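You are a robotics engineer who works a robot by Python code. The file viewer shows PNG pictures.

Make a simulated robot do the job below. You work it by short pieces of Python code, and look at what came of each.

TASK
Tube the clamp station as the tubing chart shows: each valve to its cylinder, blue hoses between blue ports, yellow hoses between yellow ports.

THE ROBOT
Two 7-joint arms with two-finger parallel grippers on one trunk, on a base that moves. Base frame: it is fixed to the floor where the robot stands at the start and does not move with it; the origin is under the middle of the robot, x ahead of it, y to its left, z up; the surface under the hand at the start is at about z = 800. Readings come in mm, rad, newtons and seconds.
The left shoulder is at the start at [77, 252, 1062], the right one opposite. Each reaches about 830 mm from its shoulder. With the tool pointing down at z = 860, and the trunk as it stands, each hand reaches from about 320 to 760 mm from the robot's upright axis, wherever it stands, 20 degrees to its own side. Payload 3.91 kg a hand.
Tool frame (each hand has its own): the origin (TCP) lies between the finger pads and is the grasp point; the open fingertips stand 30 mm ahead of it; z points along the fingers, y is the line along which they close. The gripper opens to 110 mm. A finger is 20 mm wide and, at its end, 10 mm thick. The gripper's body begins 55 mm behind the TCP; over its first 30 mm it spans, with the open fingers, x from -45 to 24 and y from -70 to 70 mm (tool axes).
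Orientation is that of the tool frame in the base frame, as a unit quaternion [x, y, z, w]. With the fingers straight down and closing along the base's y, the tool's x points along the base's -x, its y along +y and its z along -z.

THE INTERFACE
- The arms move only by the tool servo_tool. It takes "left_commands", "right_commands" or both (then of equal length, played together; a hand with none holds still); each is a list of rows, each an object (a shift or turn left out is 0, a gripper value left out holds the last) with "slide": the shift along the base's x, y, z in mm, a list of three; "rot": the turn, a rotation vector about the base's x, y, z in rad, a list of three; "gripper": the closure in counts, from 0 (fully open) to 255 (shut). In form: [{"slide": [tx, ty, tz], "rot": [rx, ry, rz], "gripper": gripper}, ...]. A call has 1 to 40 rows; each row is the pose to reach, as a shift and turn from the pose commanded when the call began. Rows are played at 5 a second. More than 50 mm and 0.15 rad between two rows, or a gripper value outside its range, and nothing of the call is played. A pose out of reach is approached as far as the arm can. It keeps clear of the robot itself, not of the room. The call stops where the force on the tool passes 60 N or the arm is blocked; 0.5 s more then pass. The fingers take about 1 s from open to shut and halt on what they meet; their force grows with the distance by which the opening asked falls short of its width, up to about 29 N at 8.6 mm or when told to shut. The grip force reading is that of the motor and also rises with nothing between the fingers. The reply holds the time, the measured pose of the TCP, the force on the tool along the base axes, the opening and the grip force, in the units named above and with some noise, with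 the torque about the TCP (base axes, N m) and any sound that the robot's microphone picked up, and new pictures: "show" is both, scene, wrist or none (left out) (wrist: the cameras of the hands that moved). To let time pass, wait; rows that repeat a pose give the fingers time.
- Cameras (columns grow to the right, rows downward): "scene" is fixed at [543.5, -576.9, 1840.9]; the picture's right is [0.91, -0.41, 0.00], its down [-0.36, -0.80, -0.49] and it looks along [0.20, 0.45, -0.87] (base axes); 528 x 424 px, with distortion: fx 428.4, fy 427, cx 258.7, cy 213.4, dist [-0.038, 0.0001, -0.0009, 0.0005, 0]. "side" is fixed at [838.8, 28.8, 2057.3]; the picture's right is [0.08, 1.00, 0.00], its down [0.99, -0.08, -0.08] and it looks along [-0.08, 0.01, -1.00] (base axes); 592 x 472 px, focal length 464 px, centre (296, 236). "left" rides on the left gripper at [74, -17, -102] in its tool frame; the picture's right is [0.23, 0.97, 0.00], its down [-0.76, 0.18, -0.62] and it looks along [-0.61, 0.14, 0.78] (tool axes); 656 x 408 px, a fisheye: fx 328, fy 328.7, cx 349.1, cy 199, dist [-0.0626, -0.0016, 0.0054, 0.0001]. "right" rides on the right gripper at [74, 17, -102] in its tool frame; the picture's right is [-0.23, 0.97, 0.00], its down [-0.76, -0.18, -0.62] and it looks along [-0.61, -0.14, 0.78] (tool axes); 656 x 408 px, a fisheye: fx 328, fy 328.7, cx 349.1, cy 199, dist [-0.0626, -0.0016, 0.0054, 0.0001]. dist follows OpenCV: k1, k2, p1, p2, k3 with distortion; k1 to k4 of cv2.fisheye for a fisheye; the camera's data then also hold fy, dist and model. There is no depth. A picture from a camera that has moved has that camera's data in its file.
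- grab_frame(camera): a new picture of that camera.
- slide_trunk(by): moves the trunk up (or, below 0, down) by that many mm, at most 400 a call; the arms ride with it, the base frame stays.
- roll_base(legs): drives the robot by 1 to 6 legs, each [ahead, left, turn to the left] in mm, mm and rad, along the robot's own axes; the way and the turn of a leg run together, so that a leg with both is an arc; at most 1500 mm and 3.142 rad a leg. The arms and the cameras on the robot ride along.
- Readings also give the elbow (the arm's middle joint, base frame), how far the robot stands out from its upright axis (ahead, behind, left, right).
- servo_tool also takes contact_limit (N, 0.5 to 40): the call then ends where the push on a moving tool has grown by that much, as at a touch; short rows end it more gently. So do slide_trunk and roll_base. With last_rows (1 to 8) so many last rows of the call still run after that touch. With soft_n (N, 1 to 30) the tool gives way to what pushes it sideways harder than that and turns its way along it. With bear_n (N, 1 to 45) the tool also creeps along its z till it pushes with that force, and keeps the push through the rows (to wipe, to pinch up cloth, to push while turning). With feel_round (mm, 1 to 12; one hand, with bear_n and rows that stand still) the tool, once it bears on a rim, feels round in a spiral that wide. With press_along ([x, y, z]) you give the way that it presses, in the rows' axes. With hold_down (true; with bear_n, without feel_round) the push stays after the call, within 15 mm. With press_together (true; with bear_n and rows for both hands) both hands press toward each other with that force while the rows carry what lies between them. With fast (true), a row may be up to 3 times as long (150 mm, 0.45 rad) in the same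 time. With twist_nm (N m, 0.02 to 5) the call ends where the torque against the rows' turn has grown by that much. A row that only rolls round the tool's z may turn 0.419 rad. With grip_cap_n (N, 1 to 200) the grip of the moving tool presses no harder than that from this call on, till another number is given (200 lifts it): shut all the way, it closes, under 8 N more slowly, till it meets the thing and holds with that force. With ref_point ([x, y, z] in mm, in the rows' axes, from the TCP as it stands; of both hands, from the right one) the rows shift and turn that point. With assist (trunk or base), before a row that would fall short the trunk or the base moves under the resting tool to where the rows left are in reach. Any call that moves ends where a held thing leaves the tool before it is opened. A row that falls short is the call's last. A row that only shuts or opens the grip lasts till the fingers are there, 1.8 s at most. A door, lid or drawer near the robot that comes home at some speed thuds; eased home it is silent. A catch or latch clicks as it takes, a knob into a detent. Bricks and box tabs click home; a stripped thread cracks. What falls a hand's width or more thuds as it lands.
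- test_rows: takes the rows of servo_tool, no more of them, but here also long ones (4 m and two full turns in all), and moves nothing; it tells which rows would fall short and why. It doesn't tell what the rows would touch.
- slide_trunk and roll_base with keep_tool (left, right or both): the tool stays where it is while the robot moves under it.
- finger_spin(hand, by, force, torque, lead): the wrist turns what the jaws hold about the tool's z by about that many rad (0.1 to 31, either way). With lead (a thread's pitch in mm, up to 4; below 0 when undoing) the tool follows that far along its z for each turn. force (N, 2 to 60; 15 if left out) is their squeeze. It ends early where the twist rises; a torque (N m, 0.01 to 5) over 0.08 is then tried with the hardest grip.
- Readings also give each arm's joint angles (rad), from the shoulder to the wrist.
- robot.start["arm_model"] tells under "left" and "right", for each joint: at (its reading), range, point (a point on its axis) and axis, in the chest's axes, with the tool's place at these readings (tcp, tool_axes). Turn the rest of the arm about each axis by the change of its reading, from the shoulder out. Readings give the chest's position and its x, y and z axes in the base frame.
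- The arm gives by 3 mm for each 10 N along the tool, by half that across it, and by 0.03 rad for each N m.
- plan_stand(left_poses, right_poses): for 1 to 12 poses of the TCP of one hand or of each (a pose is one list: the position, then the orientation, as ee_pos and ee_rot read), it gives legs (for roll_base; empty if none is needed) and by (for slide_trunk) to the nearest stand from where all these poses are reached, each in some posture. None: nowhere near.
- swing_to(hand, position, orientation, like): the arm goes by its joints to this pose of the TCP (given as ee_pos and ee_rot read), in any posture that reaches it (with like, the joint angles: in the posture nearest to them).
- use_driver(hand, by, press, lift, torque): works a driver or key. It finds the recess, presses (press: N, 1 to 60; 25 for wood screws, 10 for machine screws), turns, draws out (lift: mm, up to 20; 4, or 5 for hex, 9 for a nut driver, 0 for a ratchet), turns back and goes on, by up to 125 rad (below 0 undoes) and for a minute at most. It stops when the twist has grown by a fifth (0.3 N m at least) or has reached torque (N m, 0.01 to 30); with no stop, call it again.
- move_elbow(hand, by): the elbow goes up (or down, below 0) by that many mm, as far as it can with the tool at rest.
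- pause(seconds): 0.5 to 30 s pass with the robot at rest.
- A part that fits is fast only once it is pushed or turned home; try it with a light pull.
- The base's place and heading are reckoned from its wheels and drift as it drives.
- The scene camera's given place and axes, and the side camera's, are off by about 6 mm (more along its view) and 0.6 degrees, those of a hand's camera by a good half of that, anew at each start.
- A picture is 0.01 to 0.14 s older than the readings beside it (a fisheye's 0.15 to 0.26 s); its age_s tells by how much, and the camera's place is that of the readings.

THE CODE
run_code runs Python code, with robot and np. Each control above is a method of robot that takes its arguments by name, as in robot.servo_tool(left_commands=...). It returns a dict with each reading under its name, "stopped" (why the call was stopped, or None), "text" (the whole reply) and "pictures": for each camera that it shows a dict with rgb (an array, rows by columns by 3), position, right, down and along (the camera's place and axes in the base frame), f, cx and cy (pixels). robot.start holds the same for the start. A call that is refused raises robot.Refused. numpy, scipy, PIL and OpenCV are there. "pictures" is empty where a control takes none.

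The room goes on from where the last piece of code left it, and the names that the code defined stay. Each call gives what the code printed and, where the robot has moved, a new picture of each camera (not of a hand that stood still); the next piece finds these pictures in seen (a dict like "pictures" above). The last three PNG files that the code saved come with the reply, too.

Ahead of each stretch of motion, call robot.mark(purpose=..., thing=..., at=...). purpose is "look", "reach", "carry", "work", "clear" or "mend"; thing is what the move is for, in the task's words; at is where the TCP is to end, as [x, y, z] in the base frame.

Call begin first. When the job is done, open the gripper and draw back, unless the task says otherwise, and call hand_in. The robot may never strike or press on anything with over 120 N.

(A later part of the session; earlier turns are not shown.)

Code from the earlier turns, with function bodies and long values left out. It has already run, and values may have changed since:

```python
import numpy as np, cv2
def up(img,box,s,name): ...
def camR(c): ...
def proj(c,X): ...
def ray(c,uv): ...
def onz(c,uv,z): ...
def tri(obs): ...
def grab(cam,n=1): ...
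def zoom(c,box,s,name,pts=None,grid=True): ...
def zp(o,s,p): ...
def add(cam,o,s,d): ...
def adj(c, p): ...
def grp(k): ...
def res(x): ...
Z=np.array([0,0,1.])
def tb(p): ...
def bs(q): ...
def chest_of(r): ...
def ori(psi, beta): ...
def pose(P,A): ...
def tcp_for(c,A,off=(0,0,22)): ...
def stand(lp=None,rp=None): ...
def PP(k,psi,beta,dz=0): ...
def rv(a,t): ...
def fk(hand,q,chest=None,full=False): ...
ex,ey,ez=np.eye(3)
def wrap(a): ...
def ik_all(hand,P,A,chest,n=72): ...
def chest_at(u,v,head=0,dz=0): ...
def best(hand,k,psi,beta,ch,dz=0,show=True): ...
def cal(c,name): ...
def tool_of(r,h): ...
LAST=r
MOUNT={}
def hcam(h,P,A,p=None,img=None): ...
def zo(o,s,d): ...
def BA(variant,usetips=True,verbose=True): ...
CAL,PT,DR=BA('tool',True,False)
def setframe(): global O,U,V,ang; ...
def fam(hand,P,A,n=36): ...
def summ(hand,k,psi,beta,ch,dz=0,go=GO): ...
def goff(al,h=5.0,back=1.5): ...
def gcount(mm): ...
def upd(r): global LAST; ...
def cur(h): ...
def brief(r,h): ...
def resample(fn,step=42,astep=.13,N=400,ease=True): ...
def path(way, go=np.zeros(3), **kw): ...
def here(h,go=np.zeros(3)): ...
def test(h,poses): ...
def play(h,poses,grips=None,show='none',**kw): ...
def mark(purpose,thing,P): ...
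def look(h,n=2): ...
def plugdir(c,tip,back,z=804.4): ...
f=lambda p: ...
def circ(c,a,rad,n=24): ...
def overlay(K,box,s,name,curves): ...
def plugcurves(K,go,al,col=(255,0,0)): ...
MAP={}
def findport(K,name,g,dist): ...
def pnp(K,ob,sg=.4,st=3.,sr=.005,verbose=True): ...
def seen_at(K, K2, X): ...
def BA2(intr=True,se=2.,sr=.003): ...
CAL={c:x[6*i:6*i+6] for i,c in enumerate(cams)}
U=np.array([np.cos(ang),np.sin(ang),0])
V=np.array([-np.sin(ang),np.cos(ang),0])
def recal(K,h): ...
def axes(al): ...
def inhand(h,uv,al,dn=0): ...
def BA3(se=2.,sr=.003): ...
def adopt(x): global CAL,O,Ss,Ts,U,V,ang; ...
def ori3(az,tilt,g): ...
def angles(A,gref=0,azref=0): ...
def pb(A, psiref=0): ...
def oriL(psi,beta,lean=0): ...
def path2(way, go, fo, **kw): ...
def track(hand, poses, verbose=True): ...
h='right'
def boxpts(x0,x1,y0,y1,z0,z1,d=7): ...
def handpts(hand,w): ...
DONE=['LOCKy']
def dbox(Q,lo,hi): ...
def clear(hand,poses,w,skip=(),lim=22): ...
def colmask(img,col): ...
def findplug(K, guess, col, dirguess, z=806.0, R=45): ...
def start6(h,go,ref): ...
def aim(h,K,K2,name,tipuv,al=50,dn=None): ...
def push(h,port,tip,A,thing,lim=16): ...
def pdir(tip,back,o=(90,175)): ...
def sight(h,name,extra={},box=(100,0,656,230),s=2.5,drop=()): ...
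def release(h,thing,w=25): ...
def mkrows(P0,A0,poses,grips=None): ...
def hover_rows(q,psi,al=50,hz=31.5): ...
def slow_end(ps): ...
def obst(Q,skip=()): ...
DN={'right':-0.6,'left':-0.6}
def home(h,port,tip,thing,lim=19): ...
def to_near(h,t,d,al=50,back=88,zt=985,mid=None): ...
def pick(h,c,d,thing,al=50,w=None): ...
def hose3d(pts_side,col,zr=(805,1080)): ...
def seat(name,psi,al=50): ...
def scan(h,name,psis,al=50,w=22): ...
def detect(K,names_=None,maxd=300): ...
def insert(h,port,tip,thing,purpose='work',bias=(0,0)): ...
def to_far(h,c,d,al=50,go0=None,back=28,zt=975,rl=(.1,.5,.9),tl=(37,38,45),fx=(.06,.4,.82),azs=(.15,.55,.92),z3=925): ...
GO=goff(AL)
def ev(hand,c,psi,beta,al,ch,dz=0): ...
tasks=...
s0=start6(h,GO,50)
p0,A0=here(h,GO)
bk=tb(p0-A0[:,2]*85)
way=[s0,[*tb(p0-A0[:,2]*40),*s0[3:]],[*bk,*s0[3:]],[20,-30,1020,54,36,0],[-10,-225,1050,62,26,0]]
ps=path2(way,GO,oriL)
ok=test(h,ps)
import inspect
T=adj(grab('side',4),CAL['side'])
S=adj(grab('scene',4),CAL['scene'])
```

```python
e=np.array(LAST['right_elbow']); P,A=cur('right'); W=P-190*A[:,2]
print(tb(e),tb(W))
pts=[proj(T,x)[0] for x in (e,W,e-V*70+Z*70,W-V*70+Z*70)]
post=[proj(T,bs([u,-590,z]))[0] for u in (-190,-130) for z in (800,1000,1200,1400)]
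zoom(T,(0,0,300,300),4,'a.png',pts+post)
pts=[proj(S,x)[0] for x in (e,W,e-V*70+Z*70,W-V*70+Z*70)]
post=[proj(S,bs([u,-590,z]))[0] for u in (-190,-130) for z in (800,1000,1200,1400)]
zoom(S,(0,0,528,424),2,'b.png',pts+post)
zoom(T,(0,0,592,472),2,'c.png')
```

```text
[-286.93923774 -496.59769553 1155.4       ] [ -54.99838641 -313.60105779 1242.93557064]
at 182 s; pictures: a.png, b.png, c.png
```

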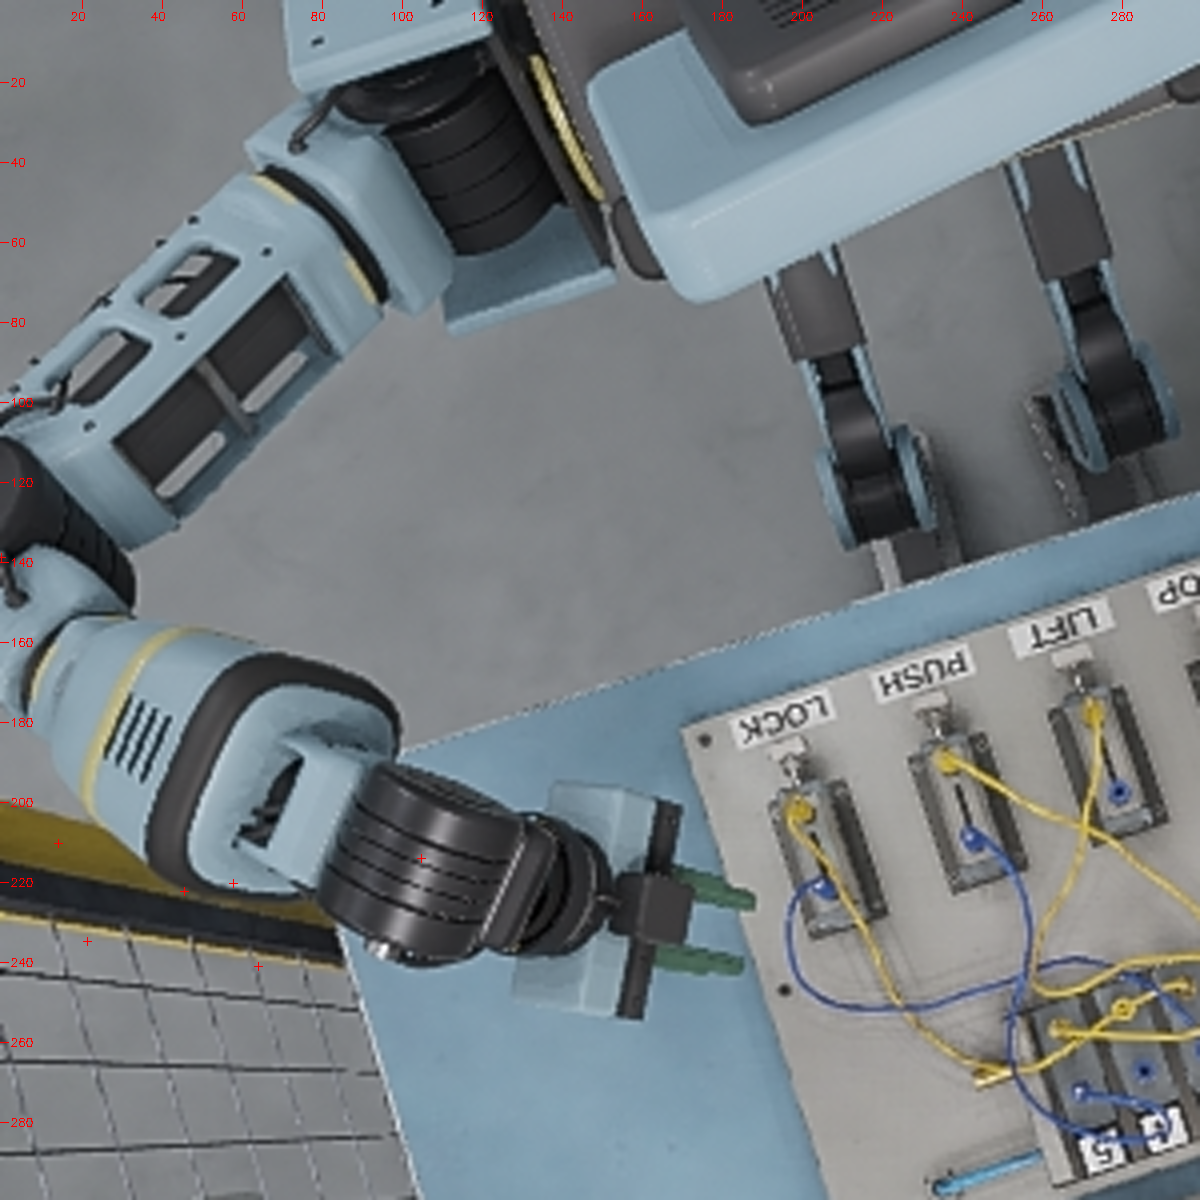

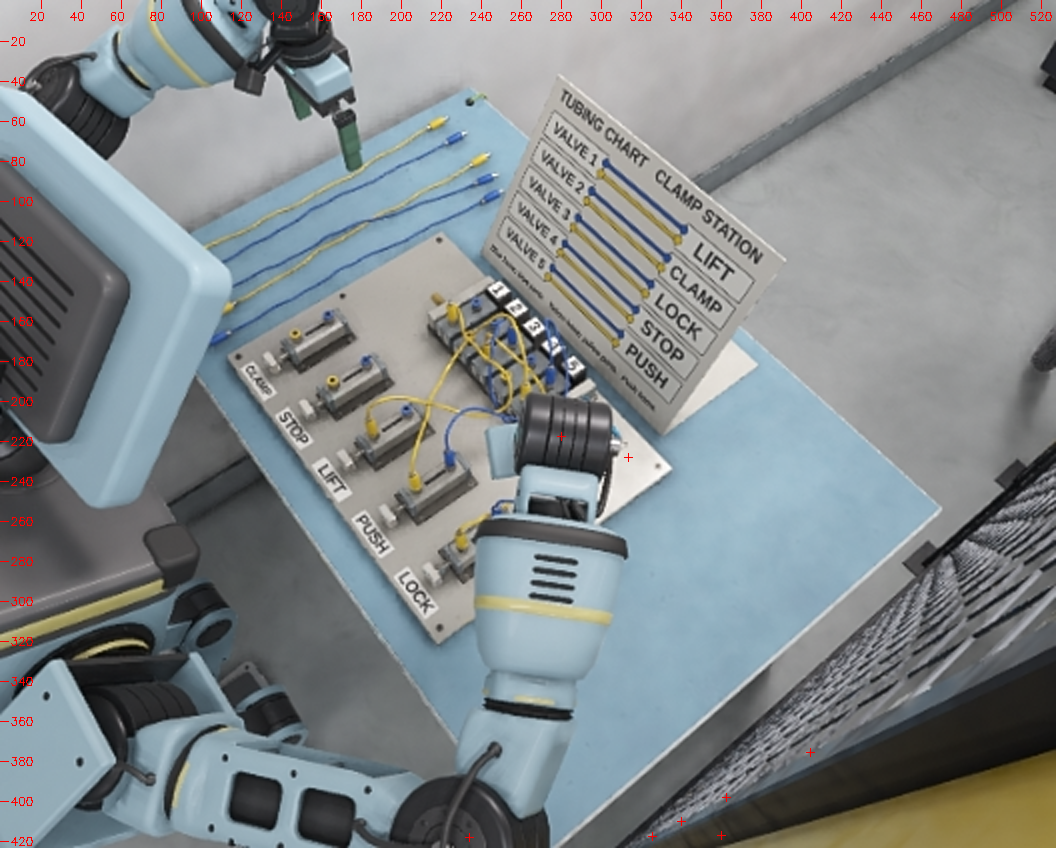

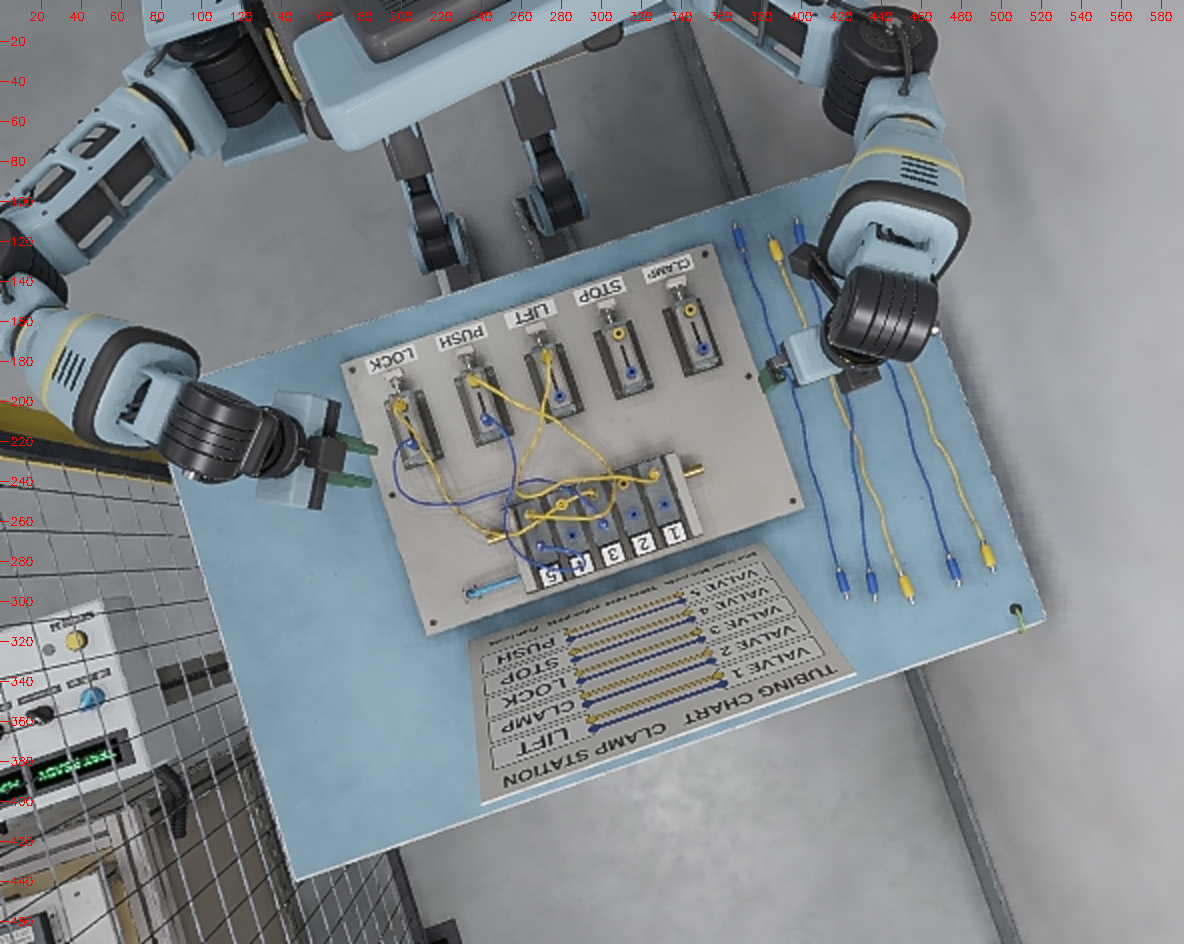

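```python
KL=look('left',3); KR=look('right',3)
post=lambda K:[proj(K,bs([u,v,z]))[0] for u,v in ((-190,-590),(-130,-590)) for z in (0,400,800,1000,1200) if (bs([u,v,z])-K['position'])@K['along']>0]
zoom(KL,(0,0,656,408),2,'a.png',post(KL)); zoom(KR,(0,0,656,408),2,'b.png',post(KR))
zoom(robot.start['pictures']['scene'],(0,0,528,424),2,'c.png')
print(tb(S['position']),tb(T['position']))
```

```text
[-279.22302678 -555.94944984 1841.52934285] [ 149.62307754  -34.35652088 2062.01374062]
at 182 s; pictures: a.png, b.png, c.png
```

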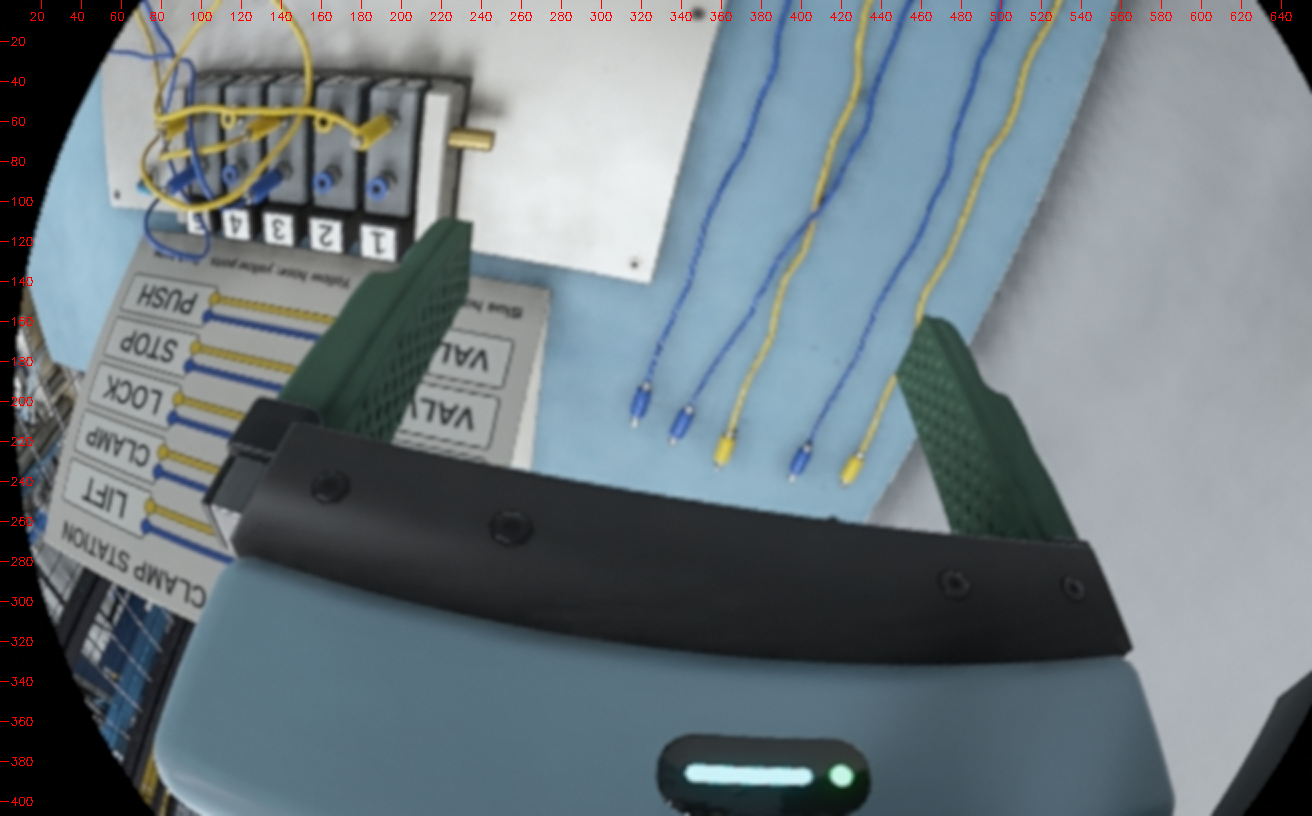

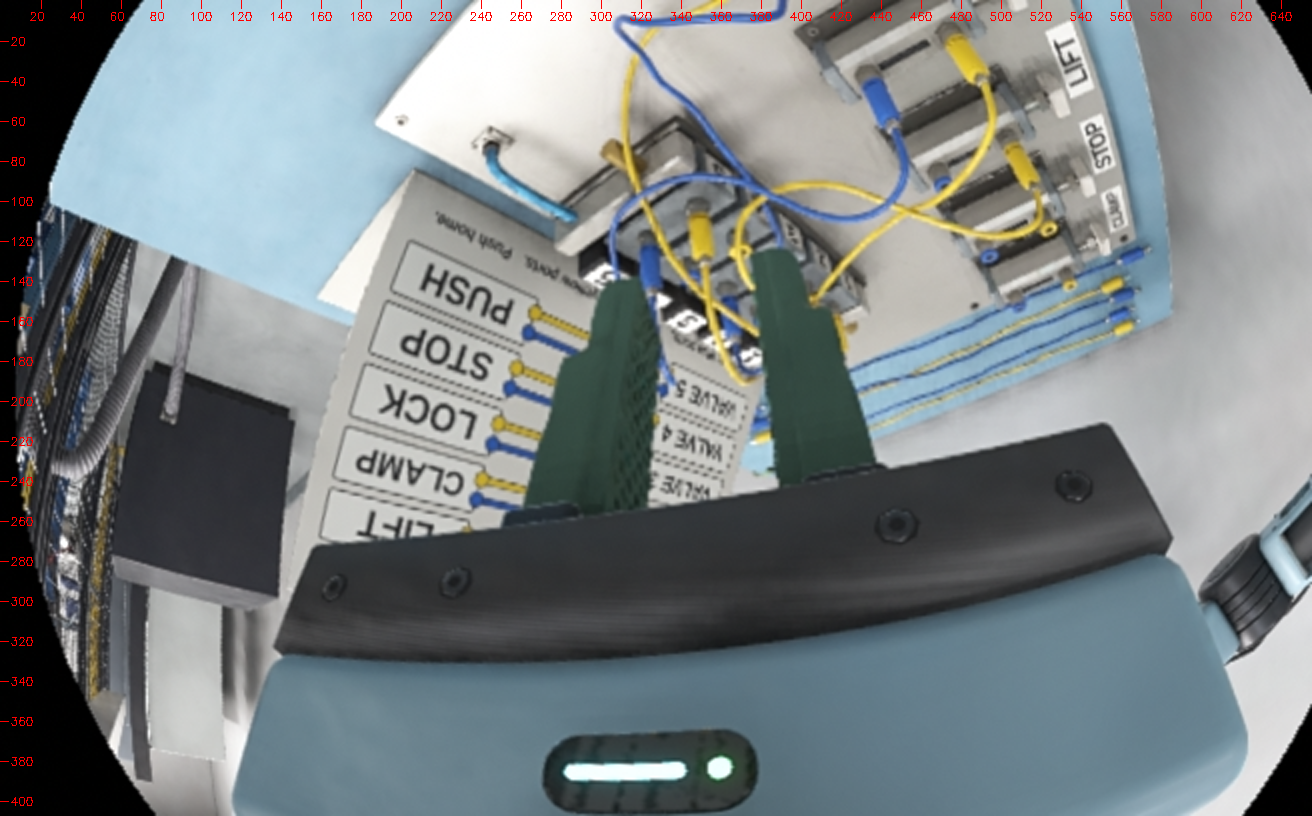

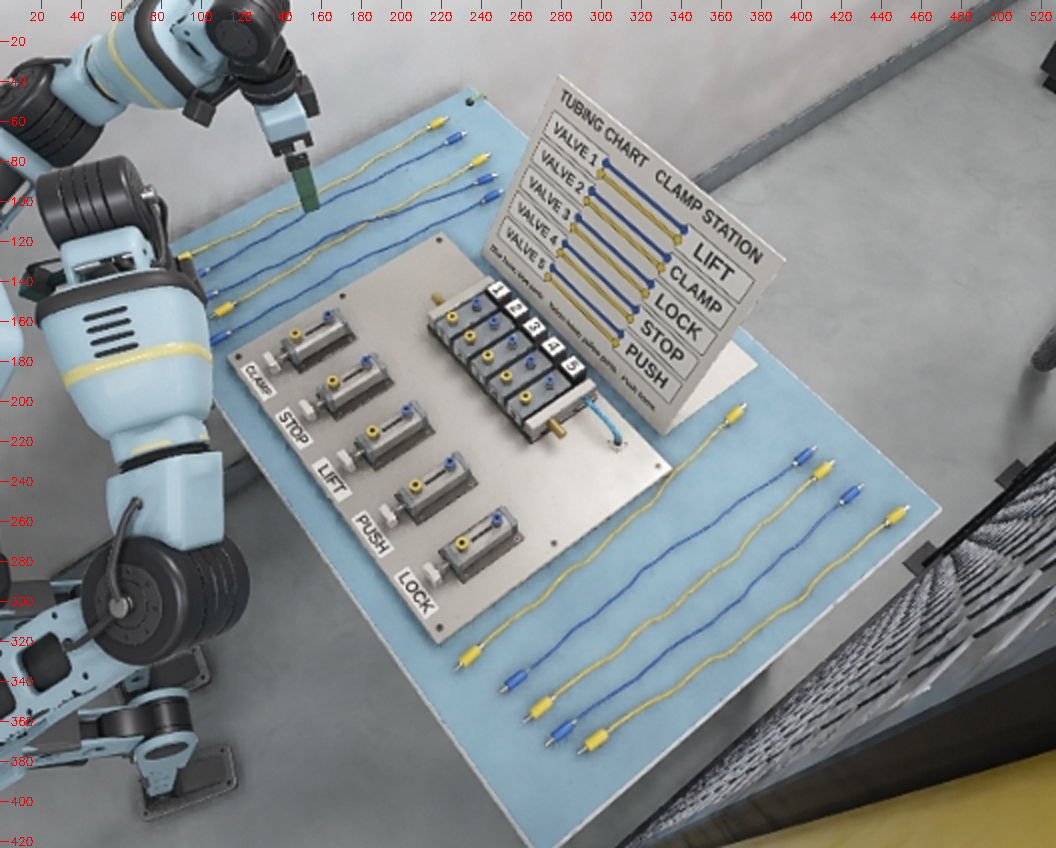

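```python
def vline(K,p): 
    d=ray(K,p)[0]; o=tb(K['position']); d=np.array([d@U,d@V]); return o[:2],d/np.linalg.norm(d)
def meet(a,b):
    t=np.linalg.solve(np.stack([a[1],-b[1]],1),b[0]-a[0]); return (a[0]+a[1]*t[0]).round(0)
sideE={'yellow_back':(0,200),'black_back':(0,216.5),'black_front':(0,227.5)}
sceneE={'yellow/black':(527,378),'black/mesh':(527,322)}
for a,p in sideE.items():
    for b,q in sceneE.items(): print(a,b,meet(vline(T,p),vline(S,q)))
for b,q in sceneE.items(): print(b,vline(S,q))
for a,p in sideE.items(): print(a,vline(T,p))
zoom(robot.start['pictures']['side'],(0,100,200,300),5,'a.png')
zoom(robot.start['pictures']['scene'],(300,230,528,424),5,'b.png')
```

```text
yellow_back yellow/black [-207. -589.]
yellow_back black/mesh [-199. -577.]
black_back yellow/black [-175. -604.]
black_back black/mesh [-165. -586.]
black_front yellow/black [-153. -614.]
black_front black/mesh [-142. -593.]
yellow/black (array([-279.22302678, -555.94944984]), array([ 0.90881701, -0.41719497]))
black/mesh (array([-279.22302678, -555.94944984]), array([ 0.96618082, -0.25786553]))
yellow_back (array([149.62307754, -34.35652088]), array([-0.54084832, -0.84112014]))
black_back (array([149.62307754, -34.35652088]), array([-0.49482912, -0.8689903 ]))
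black_front (array([149.62307754, -34.35652088]), array([-0.46275842, -0.88648443]))
at 182 s; pictures: a.png, b.png
```

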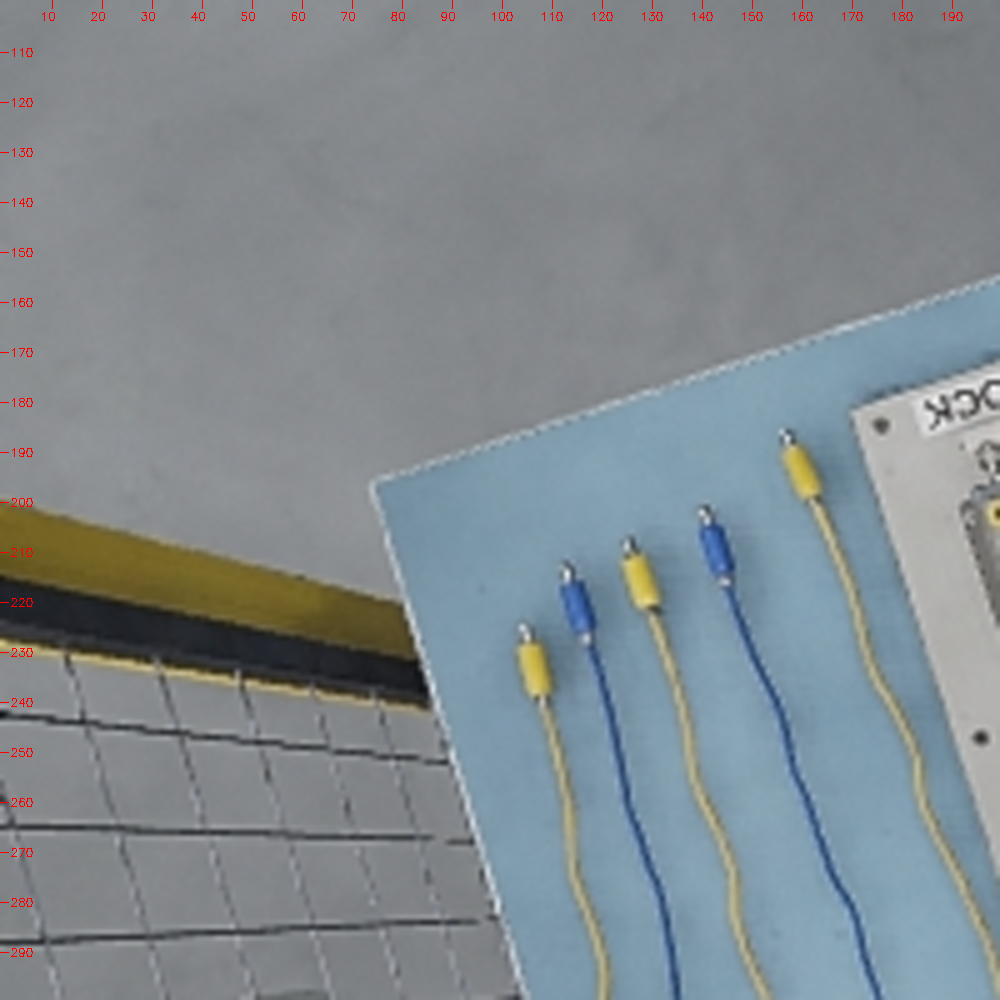

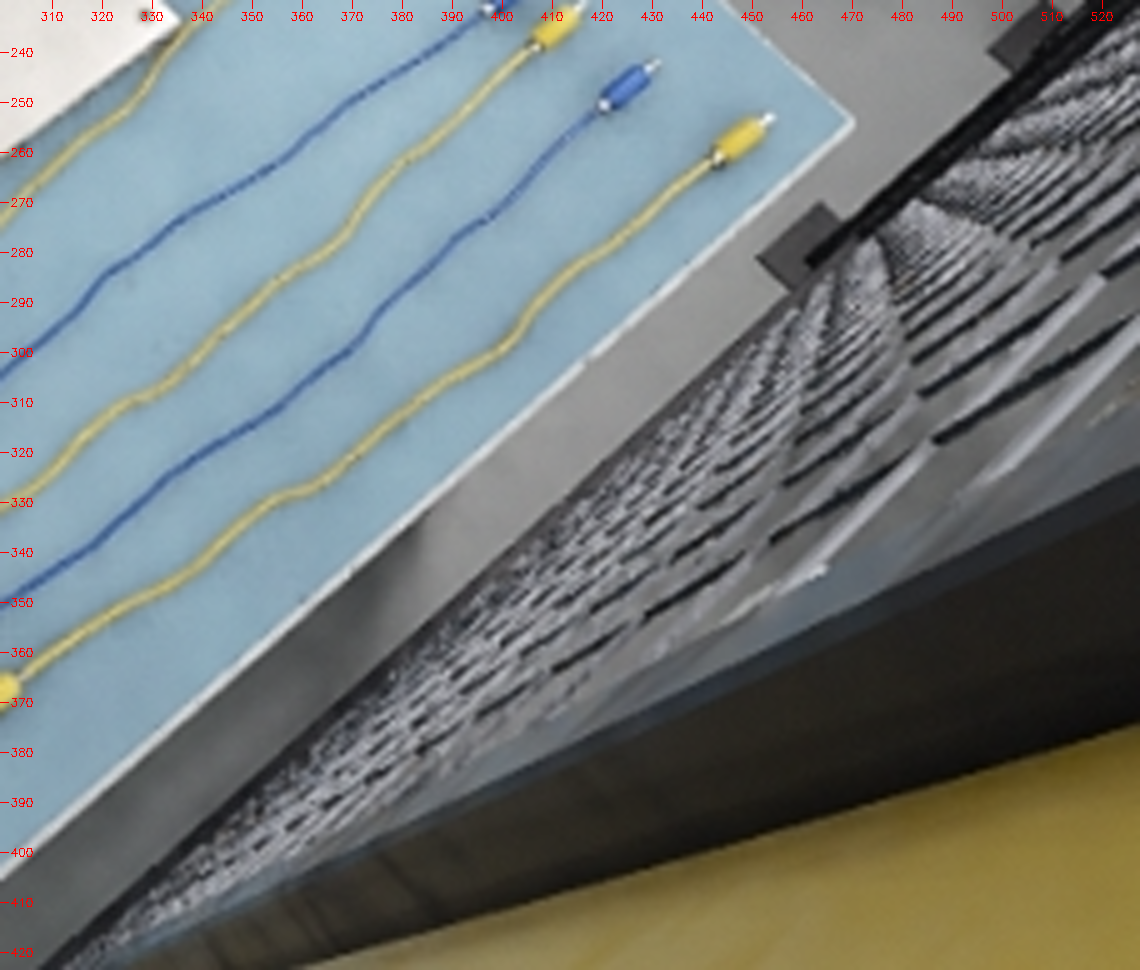

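```python
h='right'
P0,A0=cur(h); P1=P0-U*80+V*60
ps=resample(lambda s:(P0+(P1-P0)*s,A0))
track(h,ps); ok=test(h,ps)
if ok:
    mark('clear','yellow hose',P1); play(h,ps)
    mark('reach','blue hose',cur('left')[0]+Z*70-V*70)
    r=upd(robot.slide_trunk(by=70)); brief(r,'right'); brief(r,'left'); print(r['chest position'],r['chest axes'],tb(r['chest position']),r['stands out'])
```

```text
0: elb [-294. -500. 1164.] mg 0.33 jump 0.06 q [ 2.6  1.  -1.7  1.8  2.  -1.4 -0.3]
3: elb [-291. -503. 1148.] mg 0.44 jump 0.05 q [ 2.5  1.  -1.5  2.   2.  -1.4  0. ]
test 4 every row is in reach
t 183.4 stop: None | tcp [ -98.4 -179.5 1070.6] F [0.8, 0.6, -0.3]  w 24.4 gf 0.1 elb [-297. -505. 1163.] q [ 2.61  0.99 -1.59  2.03  1.98 -1.34  0.02] chest z 1077.9
   >> right joints allow a turn about the tool's z of: [2.967, -2.967]
   err [-1.9  0.6 -1.2] [0. 0. 0.]
t 184.8 stop: None | tcp [ -97.9 -181.  1140.7] F [0.2, -1.0, -0.2]  w 24.4 gf 0.1 elb [-256. -478. 1136.] q [ 1.96  0.85 -0.88  1.98  1.75 -1.72  0.1 ] chest z 1143.1
t 184.8 stop: None | tcp [  45.   267.8 1181.1] F [-0.2, 0.0, 0.4]  w 109.8 gf 0.2 elb [-208.  378. 1237.] q [ 2.36  0.45 -1.38  0.96  1.63 -2.01  0.55] chest z 1143.1
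[179.3, -87.3, 1143.1] [[0.8634, 0.2214, -0.4533], [-0.2484, 0.9687, 0.0], [0.4391, 0.1125, 0.8914]] [-517.25559363    7.9934124  1143.1       ] [664.0, 291.0, 442.0, 567.0]
at 185 s; pictures: scene, right, left, side
```

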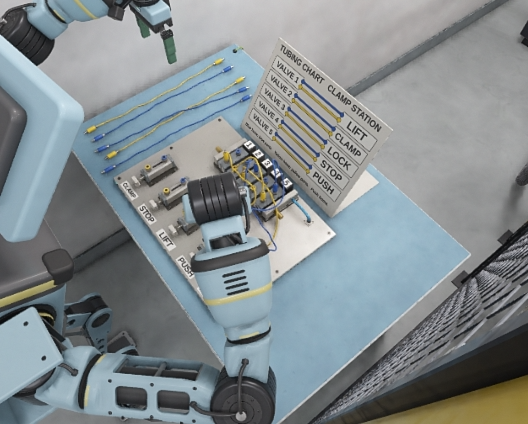

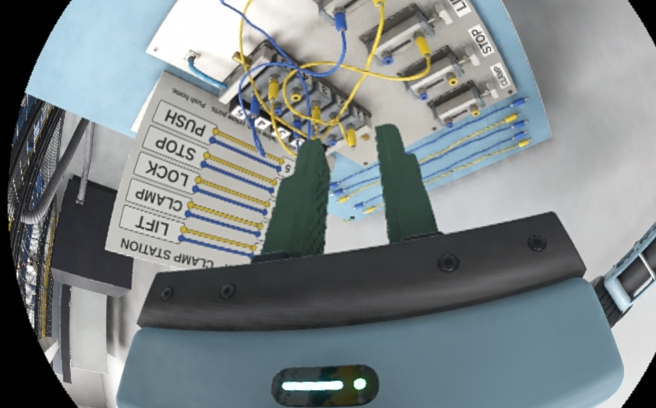

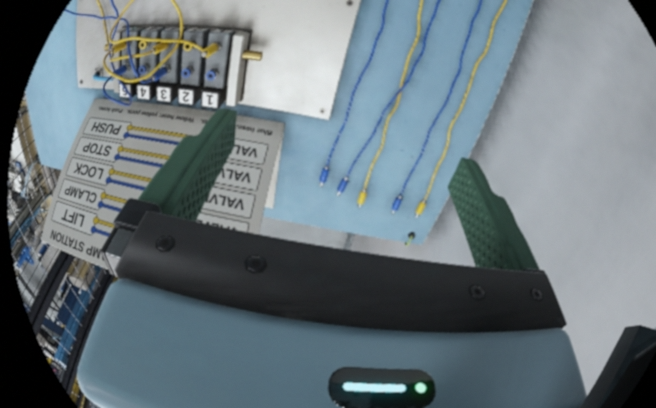

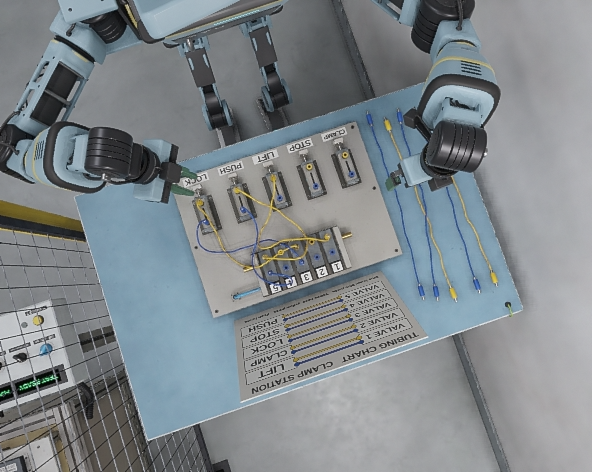

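```python
chn=chest_of(LAST)
def chs(du,dv,dh=0):
    b=np.array([*LAST['robot x, y, heading'][:2],0]); Rz=rv(ez,np.radians(dh))
    return b+Rz@(chn[0]-b)+U*du+V*dv, Rz@chn[1]
def evA(c,A,al,ch,dz=0):
    P=bs(np.array(c,float))+Z*dz-A@goff(al)
    sols=[s for s in ik_all('left',P,A,ch,72) if s[0][5]<.3 and s[0][2]<0 and s[0][0]>.5]
    if not sols: return 'NONE'
    vs=[tb(s[2])[1] for s in sols]; return '%.2f/%d-%d'%(max(s[1] for s in sols),min(vs),max(vs))
for du,dv in ((0,-50),(0,-70),(15,-70),(-15,-70),(0,-90)):
    ch=chs(du,dv); print('---',du,dv)
    print(' near',[ (k,evA(tb(PT[k]),ori(0,-a),a,ch),evA(tb(PT[k]),ori(0,-a+10),a,ch,100)) for k,a in (('L1n',50),('L3n',50),('L4n',48),('L5n',46))])
    print(' far',[ (c[:2],evA(c,ori3(d,50,180),50,ch)) for c,d in (((240,290,806),10),((270,290,806),10),((306,282,806),0),((250,330,806),20),((230,420,806),20))])
    print(' ports',[ (k,psi,evA(np.array(MAP[k])+[0,0,30],ori(psi,40),50,ch)) for k,psi in (('STOPb',-70),('STOPy',-30),('LIFTb',-70),('CLAMPb',-70),('CLAMPy',35),('CLAMPy',-65),('4b',0),('4b',-30),('4y',0),('2b',-78),('1b',-80),('2y',0))])
P,A=cur('right')
for s in sorted(ik_all('right',P,A,chn,72),key=lambda s:s[2][2]):
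    if s[0][5]<0 and s[0][2]<0 and s[0][0]>.5 and s[2][2]<1260: 
        e=tb(s[2]); print(e.round(0),'mg %.2f'%s[1],'to post after shift %.0f'%np.hypot(e[0]+215,e[1]-70+603))
```

```text
--- 0 -50
 near [('L1n', '0.29/402-446', '0.27/435-479'), ('L3n', '0.23/416-451', '0.19/458-487'), ('L4n', '0.21/425-452', '0.16/467-492'), ('L5n', '0.20/437-461', '0.16/477-499')]
 far [((240, 290), '0.77/242-333'), ((270, 290), '0.29/238-259'), ((306, 282), 'NONE'), ((250, 330), '0.55/248-306'), ((230, 420), '0.60/298-358')]
 ports [('STOPb', -70, '0.58/250-468'), ('STOPy', -30, '0.12/123-470'), ('LIFTb', -70, '0.61/144-408'), ('CLAMPb', -70, '0.65/368-505'), ('CLAMPy', 35, '0.18/79-424'), ('CLAMPy', -65, '0.40/412-525'), ('4b', 0, '0.51/86-221'), ('4b', -30, '0.68/87-276'), ('4y', 0, '0.58/75-242'), ('2b', -78, '0.75/198-299'), ('1b', -80, '0.77/219-315'), ('2y', 0, '0.78/92-318')]
--- 0 -70
 near [('L1n', '0.28/387-432', '0.27/430-465'), ('L3n', '0.19/406-434', '0.19/448-469'), ('L4n', '0.20/405-432', '0.17/454-473'), ('L5n', '0.20/415-438', '0.17/463-479')]
 far [((240, 290), '0.75/243-320'), ((270, 290), 'NONE'), ((306, 282), 'NONE'), ((250, 330), '0.51/239-290'), ((230, 420), '0.51/289-336')]
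 ports [('STOPb', -70, '0.59/247-457'), ('STOPy', -30, '0.11/146-464'), ('LIFTb', -70, '0.59/141-402'), ('CLAMPb', -70, '0.68/362-490'), ('CLAMPy', 35, '0.16/75-421'), ('CLAMPy', -65, '0.43/421-509'), ('4b', 0, '0.57/69-220'), ('4b', -30, '0.73/67-273'), ('4y', 0, '0.63/56-241'), ('2b', -78, '0.78/192-291'), ('1b', -80, '0.76/212-304'), ('2y', 0, '0.81/69-315')]
--- 15 -70
 near [('L1n', '0.30/404-441', '0.24/436-472'), ('L3n', '0.22/415-445', '0.16/455-477'), ('L4n', '0.20/422-446', '0.17/461-481'), ('L5n', '0.21/432-452', '0.15/470-487')]
 far [((240, 290), '0.88/246-341'), ((270, 290), '0.57/233-293'), ((306, 282), 'NONE'), ((250, 330), '0.71/242-320'), ((230, 420), '0.70/292-364')]
 ports [('STOPb', -70, '0.53/269-463'), ('STOPy', -30, '0.06/145-467'), ('LIFTb', -70, '0.53/141-407'), ('CLAMPb', -70, '0.62/381-495'), ('CLAMPy', 35, '0.11/73-423'), ('CLAMPy', -65, '0.38/439-513'), ('4b', 0, '0.60/56-228'), ('4b', -30, '0.76/65-282'), ('4y', 0, '0.65/55-246'), ('2b', -78, '0.85/194-310'), ('1b', -80, '0.84/213-325'), ('2y', 0, '0.78/68-321')]
--- -15 -70
 near [('L1n', '0.26/379-422', '0.25/423-457'), ('L3n', '0.20/388-419', '0.17/432-461'), ('L4n', '0.17/393-417', '0.15/439-464'), ('L5n', '0.17/402-422', '0.15/448-470')]
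 far [((240, 290), '0.57/233-293'), ((270, 290), 'NONE'), ((306, 282), 'NONE'), ((250, 330), 'NONE'), ((230, 420), 'NONE')]
 ports [('STOPb', -70, '0.65/246-451'), ('STOPy', -30, '0.16/146-461'), ('LIFTb', -70, '0.65/121-396'), ('CLAMPb', -70, '0.74/359-484'), ('CLAMPy', 35, '0.21/76-419'), ('CLAMPy', -65, '0.48/402-505'), ('4b', 0, '0.54/68-211'), ('4b', -30, '0.70/82-262'), ('4y', 0, '0.61/56-234'), ('2b', -78, '0.66/191-266'), ('1b', -80, '0.58/211-276'), ('2y', 0, '0.83/71-308')]
--- 0 -90
 near [('L1n', '0.28/381-417', '0.21/423-450'), ('L3n', '0.19/387-415', '0.15/429-451'), ('L4n', '0.19/391-412', '0.17/434-453'), ('L5n', '0.20/392-414', '0.15/441-458')]
 far [((240, 290), '0.72/235-306'), ((270, 290), 'NONE'), ((306, 282), 'NONE'), ((250, 330), '0.45/226-271'), ((230, 420), '0.39/278-307')]
 ports [('STOPb', -70, '0.60/264-446'), ('STOPy', -30, '0.11/169-457'), ('LIFTb', -70, '0.58/138-395'), ('CLAMPb', -70, '0.71/355-474'), ('CLAMPy', 35, '0.15/48-418'), ('CLAMPy', -65, '0.46/411-492'), ('4b', 0, '0.63/51-219'), ('4b', -30, '0.78/61-269'), ('4y', 0, '0.69/51-239'), ('2b', -78, '0.81/177-281'), ('1b', -80, '0.75/205-292'), ('2y', 0, '0.80/47-311')]
[-227. -433. 1076.] mg 0.02 to post after shift 101
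[-235. -447. 1091.] mg 0.10 to post after shift 88
[-243. -459. 1107.] mg 0.17 to post after shift 79
[-251. -471. 1123.] mg 0.25 to post after shift 72
[-260. -480. 1141.] mg 0.32 to post after shift 70
[-269. -488. 1159.] mg 0.39 to post after shift 71
[-279. -494. 1178.] mg 0.47 to post after shift 75
[-288. -498. 1197.] mg 0.53 to post after shift 82
[-298. -500. 1217.] mg 0.53 to post after shift 90
[-308. -500. 1236.] mg 0.41 to post after shift 98
[-317. -498. 1256.] mg 0.29 to post after shift 108
at 185 s; pictures: none, as the robot has not moved
```

```python
mark('clear','yellow hose',cur('right')[0])
r=upd(robot.move_elbow(hand='right',by=100)); brief(r,'right'); print(r['stands out'])
e=tb(r['right_elbow']); dist=np.hypot(e[0]+8+215,e[1]-70+603); print('to post',dist)
if dist>86:
    hd=r['robot x, y, heading'][2]; dv=U*8-V*70
    leg=[float(dv[0]*np.cos(hd)+dv[1]*np.sin(hd)),float(-dv[0]*np.sin(hd)+dv[1]*np.cos(hd)),0.]
    mark('reach','blue hose',cur('left')[0]+dv)
    r=upd(robot.roll_base(legs=[leg])); brief(r,'right'); brief(r,'left'); print(r['robot x, y, heading'],tb([*r['robot x, y, heading'][:2],0]),r['stands out'])
```

```text
t 186.6 stop: None | tcp [ -95.8 -181.3 1140.9] F [-0.2, -0.4, -0.1]  w 24.4 gf 0.1 elb [-305. -501. 1236.] q [ 2.53  0.97 -1.62  1.98  1.99 -1.33 -0.02] chest z 1146.6
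[663.0, 291.0, 444.0, 578.0]
to post 88.41556463019565
t 188.5 stop: None | tcp [ -89.5 -247.7 1142. ] F [1.1, -0.1, 1.2]  w 24.4 gf 0.0 elb [-299. -565. 1238.] q [ 2.53  0.97 -1.62  1.98  1.99 -1.33 -0.02] chest z 1146.5
t 188.5 stop: None | tcp [  51.3  199.9 1181.3] F [0.4, 0.6, 0.7]  w 109.8 gf 0.1 elb [-199.  315. 1240.] q [ 2.35  0.45 -1.36  0.96  1.62 -2.01  0.55] chest z 1146.5
[161.0, -164.1, 0.254] [-553.18054994  -62.3096993     0.        ] [663.0, 291.0, 444.0, 578.0]
at 188 s; pictures: scene, right, left, side
```

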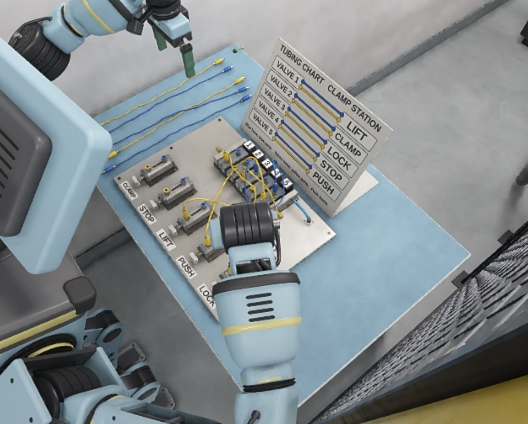

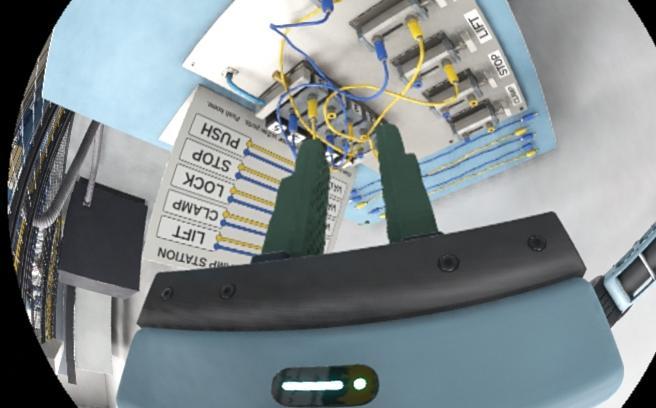

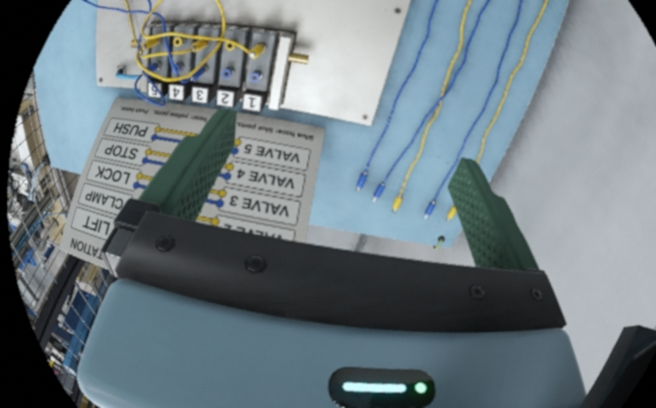

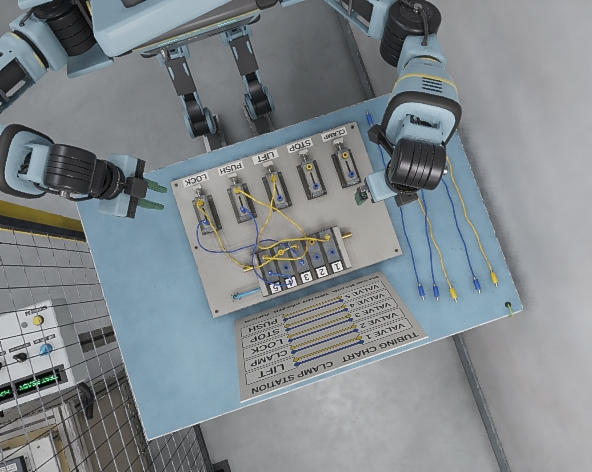

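```python
h='left'; AL=50; GO=goff(AL)
KL=look('left',3); KR=look('right',3)
allp=lambda K:[proj(K,bs(q))[0] for k,q in MAP.items()]
zoom(KL,(90,0,420,140),4,'a.png',allp(KL)); zoom(KR,(200,0,560,150),4,'b.png',allp(KR))
T=adj(grab('side',4),CAL['side']); S=adj(grab('scene',4),CAL['scene'])
NP={}
for k,col in (('L1n','b'),('L2n','y'),('L3n','b'),('L4n','b'),('L5n','y')):
    print(k,tb(PT[k]).round(1))
    try: NP[k]=findplug(S,tb(PT[k]),col,180)
    except Exception as e_: print('fail',e_)
findplug(T,tb(PT['L1n']),'b',180)
zoom(S,(70,100,150,190),9,'c.png')
```

```text
L1n [-187.2  307.8  806.1]
plug at [-186.9  307.4] dir 177.7 / 177.4 len 27.3 wid 18.0
L2n [-153.6  350.9  806.1]
plug at [-152.8  349.9] dir 199.8 / 196.5 len 28.7 wid 18.3
L3n [-166.2  390.9  806.1]
fail min() iterable argument is empty
L4n [-155.1  437.4  806.1]
fail min() iterable argument is empty
L5n [-156.7  483.1  806.1]
fail min() iterable argument is empty
plug at [-188.2  308.1] dir 174.8 / 175.9 len 28.9 wid 14.7
at 188 s; pictures: a.png, b.png, c.png
```

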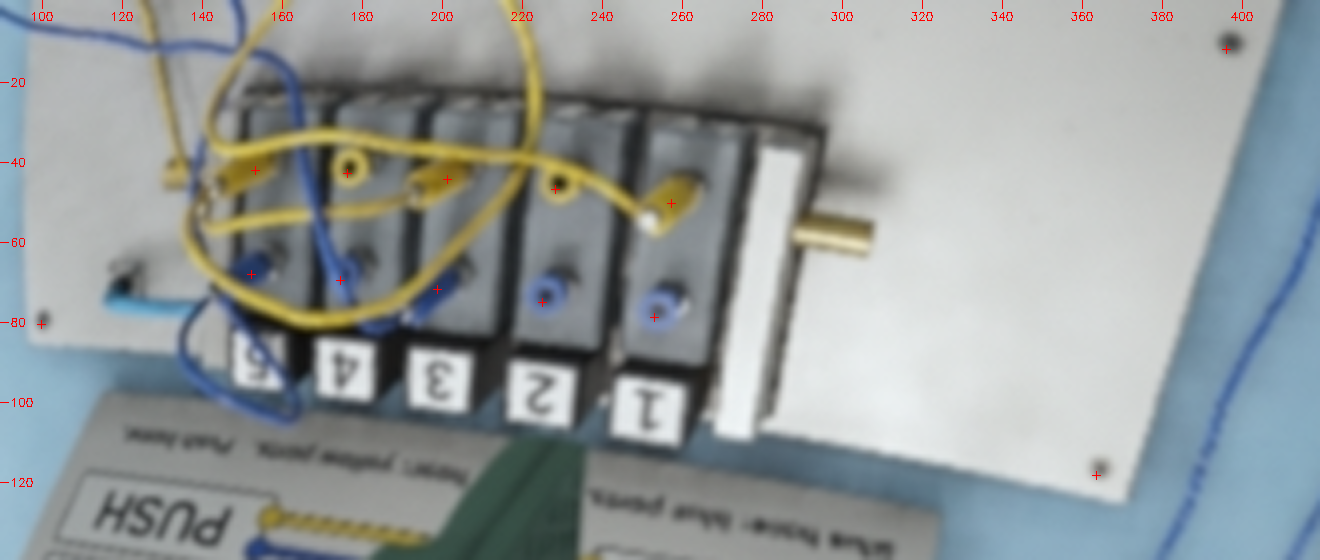

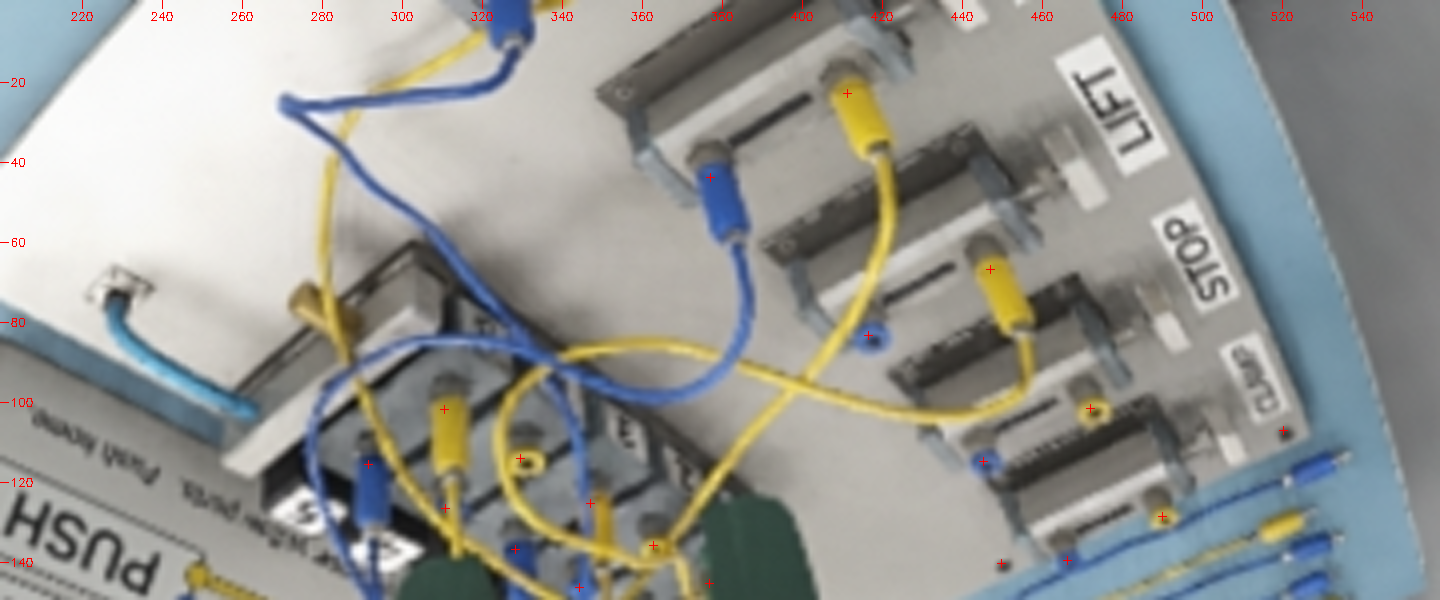

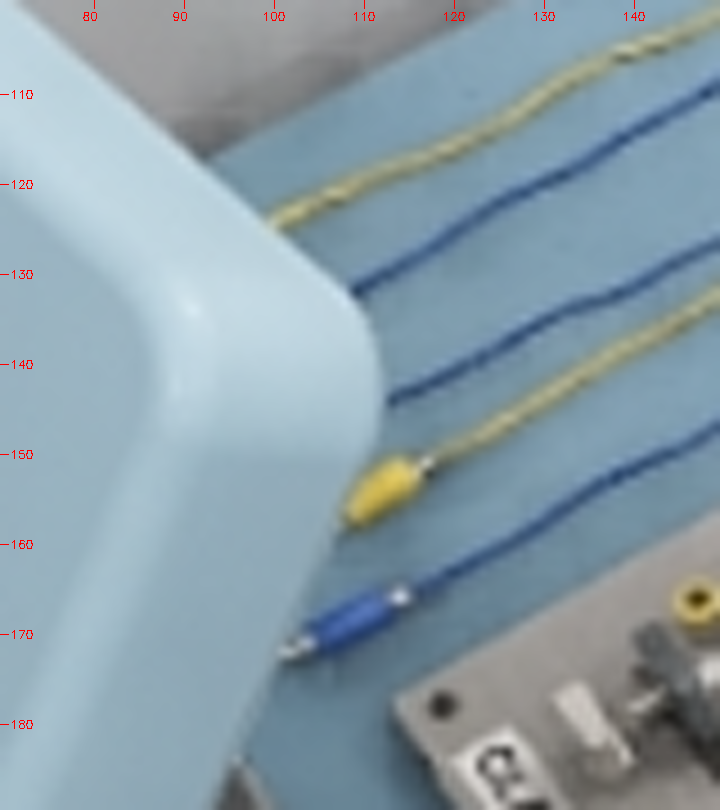

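```python
t=np.array([-187.5,307.8,806]); d=176.5-180
s0=start6(h,GO,0); print(np.round(s0,1))
way=[s0,[-20,228,1080,d*.3,-8,0],[-120,275,950,d*.7,-30,0],[t[0]-2,t[1],834,d,-AL,0]]
ps=path2(way,GO,oriL); track(h,ps); clear(h,ps,26); ok=test(h,ps)
```

```text
[  56.4  199.9 1154.     0.8   -0.    -0.2]
0: elb [-218.  341. 1254.] mg 0.10 jump 0.22 q [ 2.4  0.5 -1.6  1.1  1.8 -1.9  0.6]
3: elb [-259.  410. 1232.] mg 0.19 jump 0.09 q [ 2.4  0.8 -1.8  1.5  2.  -1.8  0.7]
6: elb [-272.  438. 1181.] mg 0.16 jump 0.07 q [ 2.3  0.9 -1.9  1.6  2.  -1.8  0.7]
9: elb [-255.  425. 1160.] mg 0.27 jump 0.11 q [ 2.2  0.8 -2.3  1.6  2.1 -1.7  0.5]
10: elb [-253.  424. 1146.] mg 0.26 jump 0.06 q [ 2.2  0.8 -2.3  1.5  2.1 -1.8  0.5]
clearance {('body', 'cyl'): (19.4, 10)}
test 11 every row is in reach
at 188 s; pictures: scene, side
```

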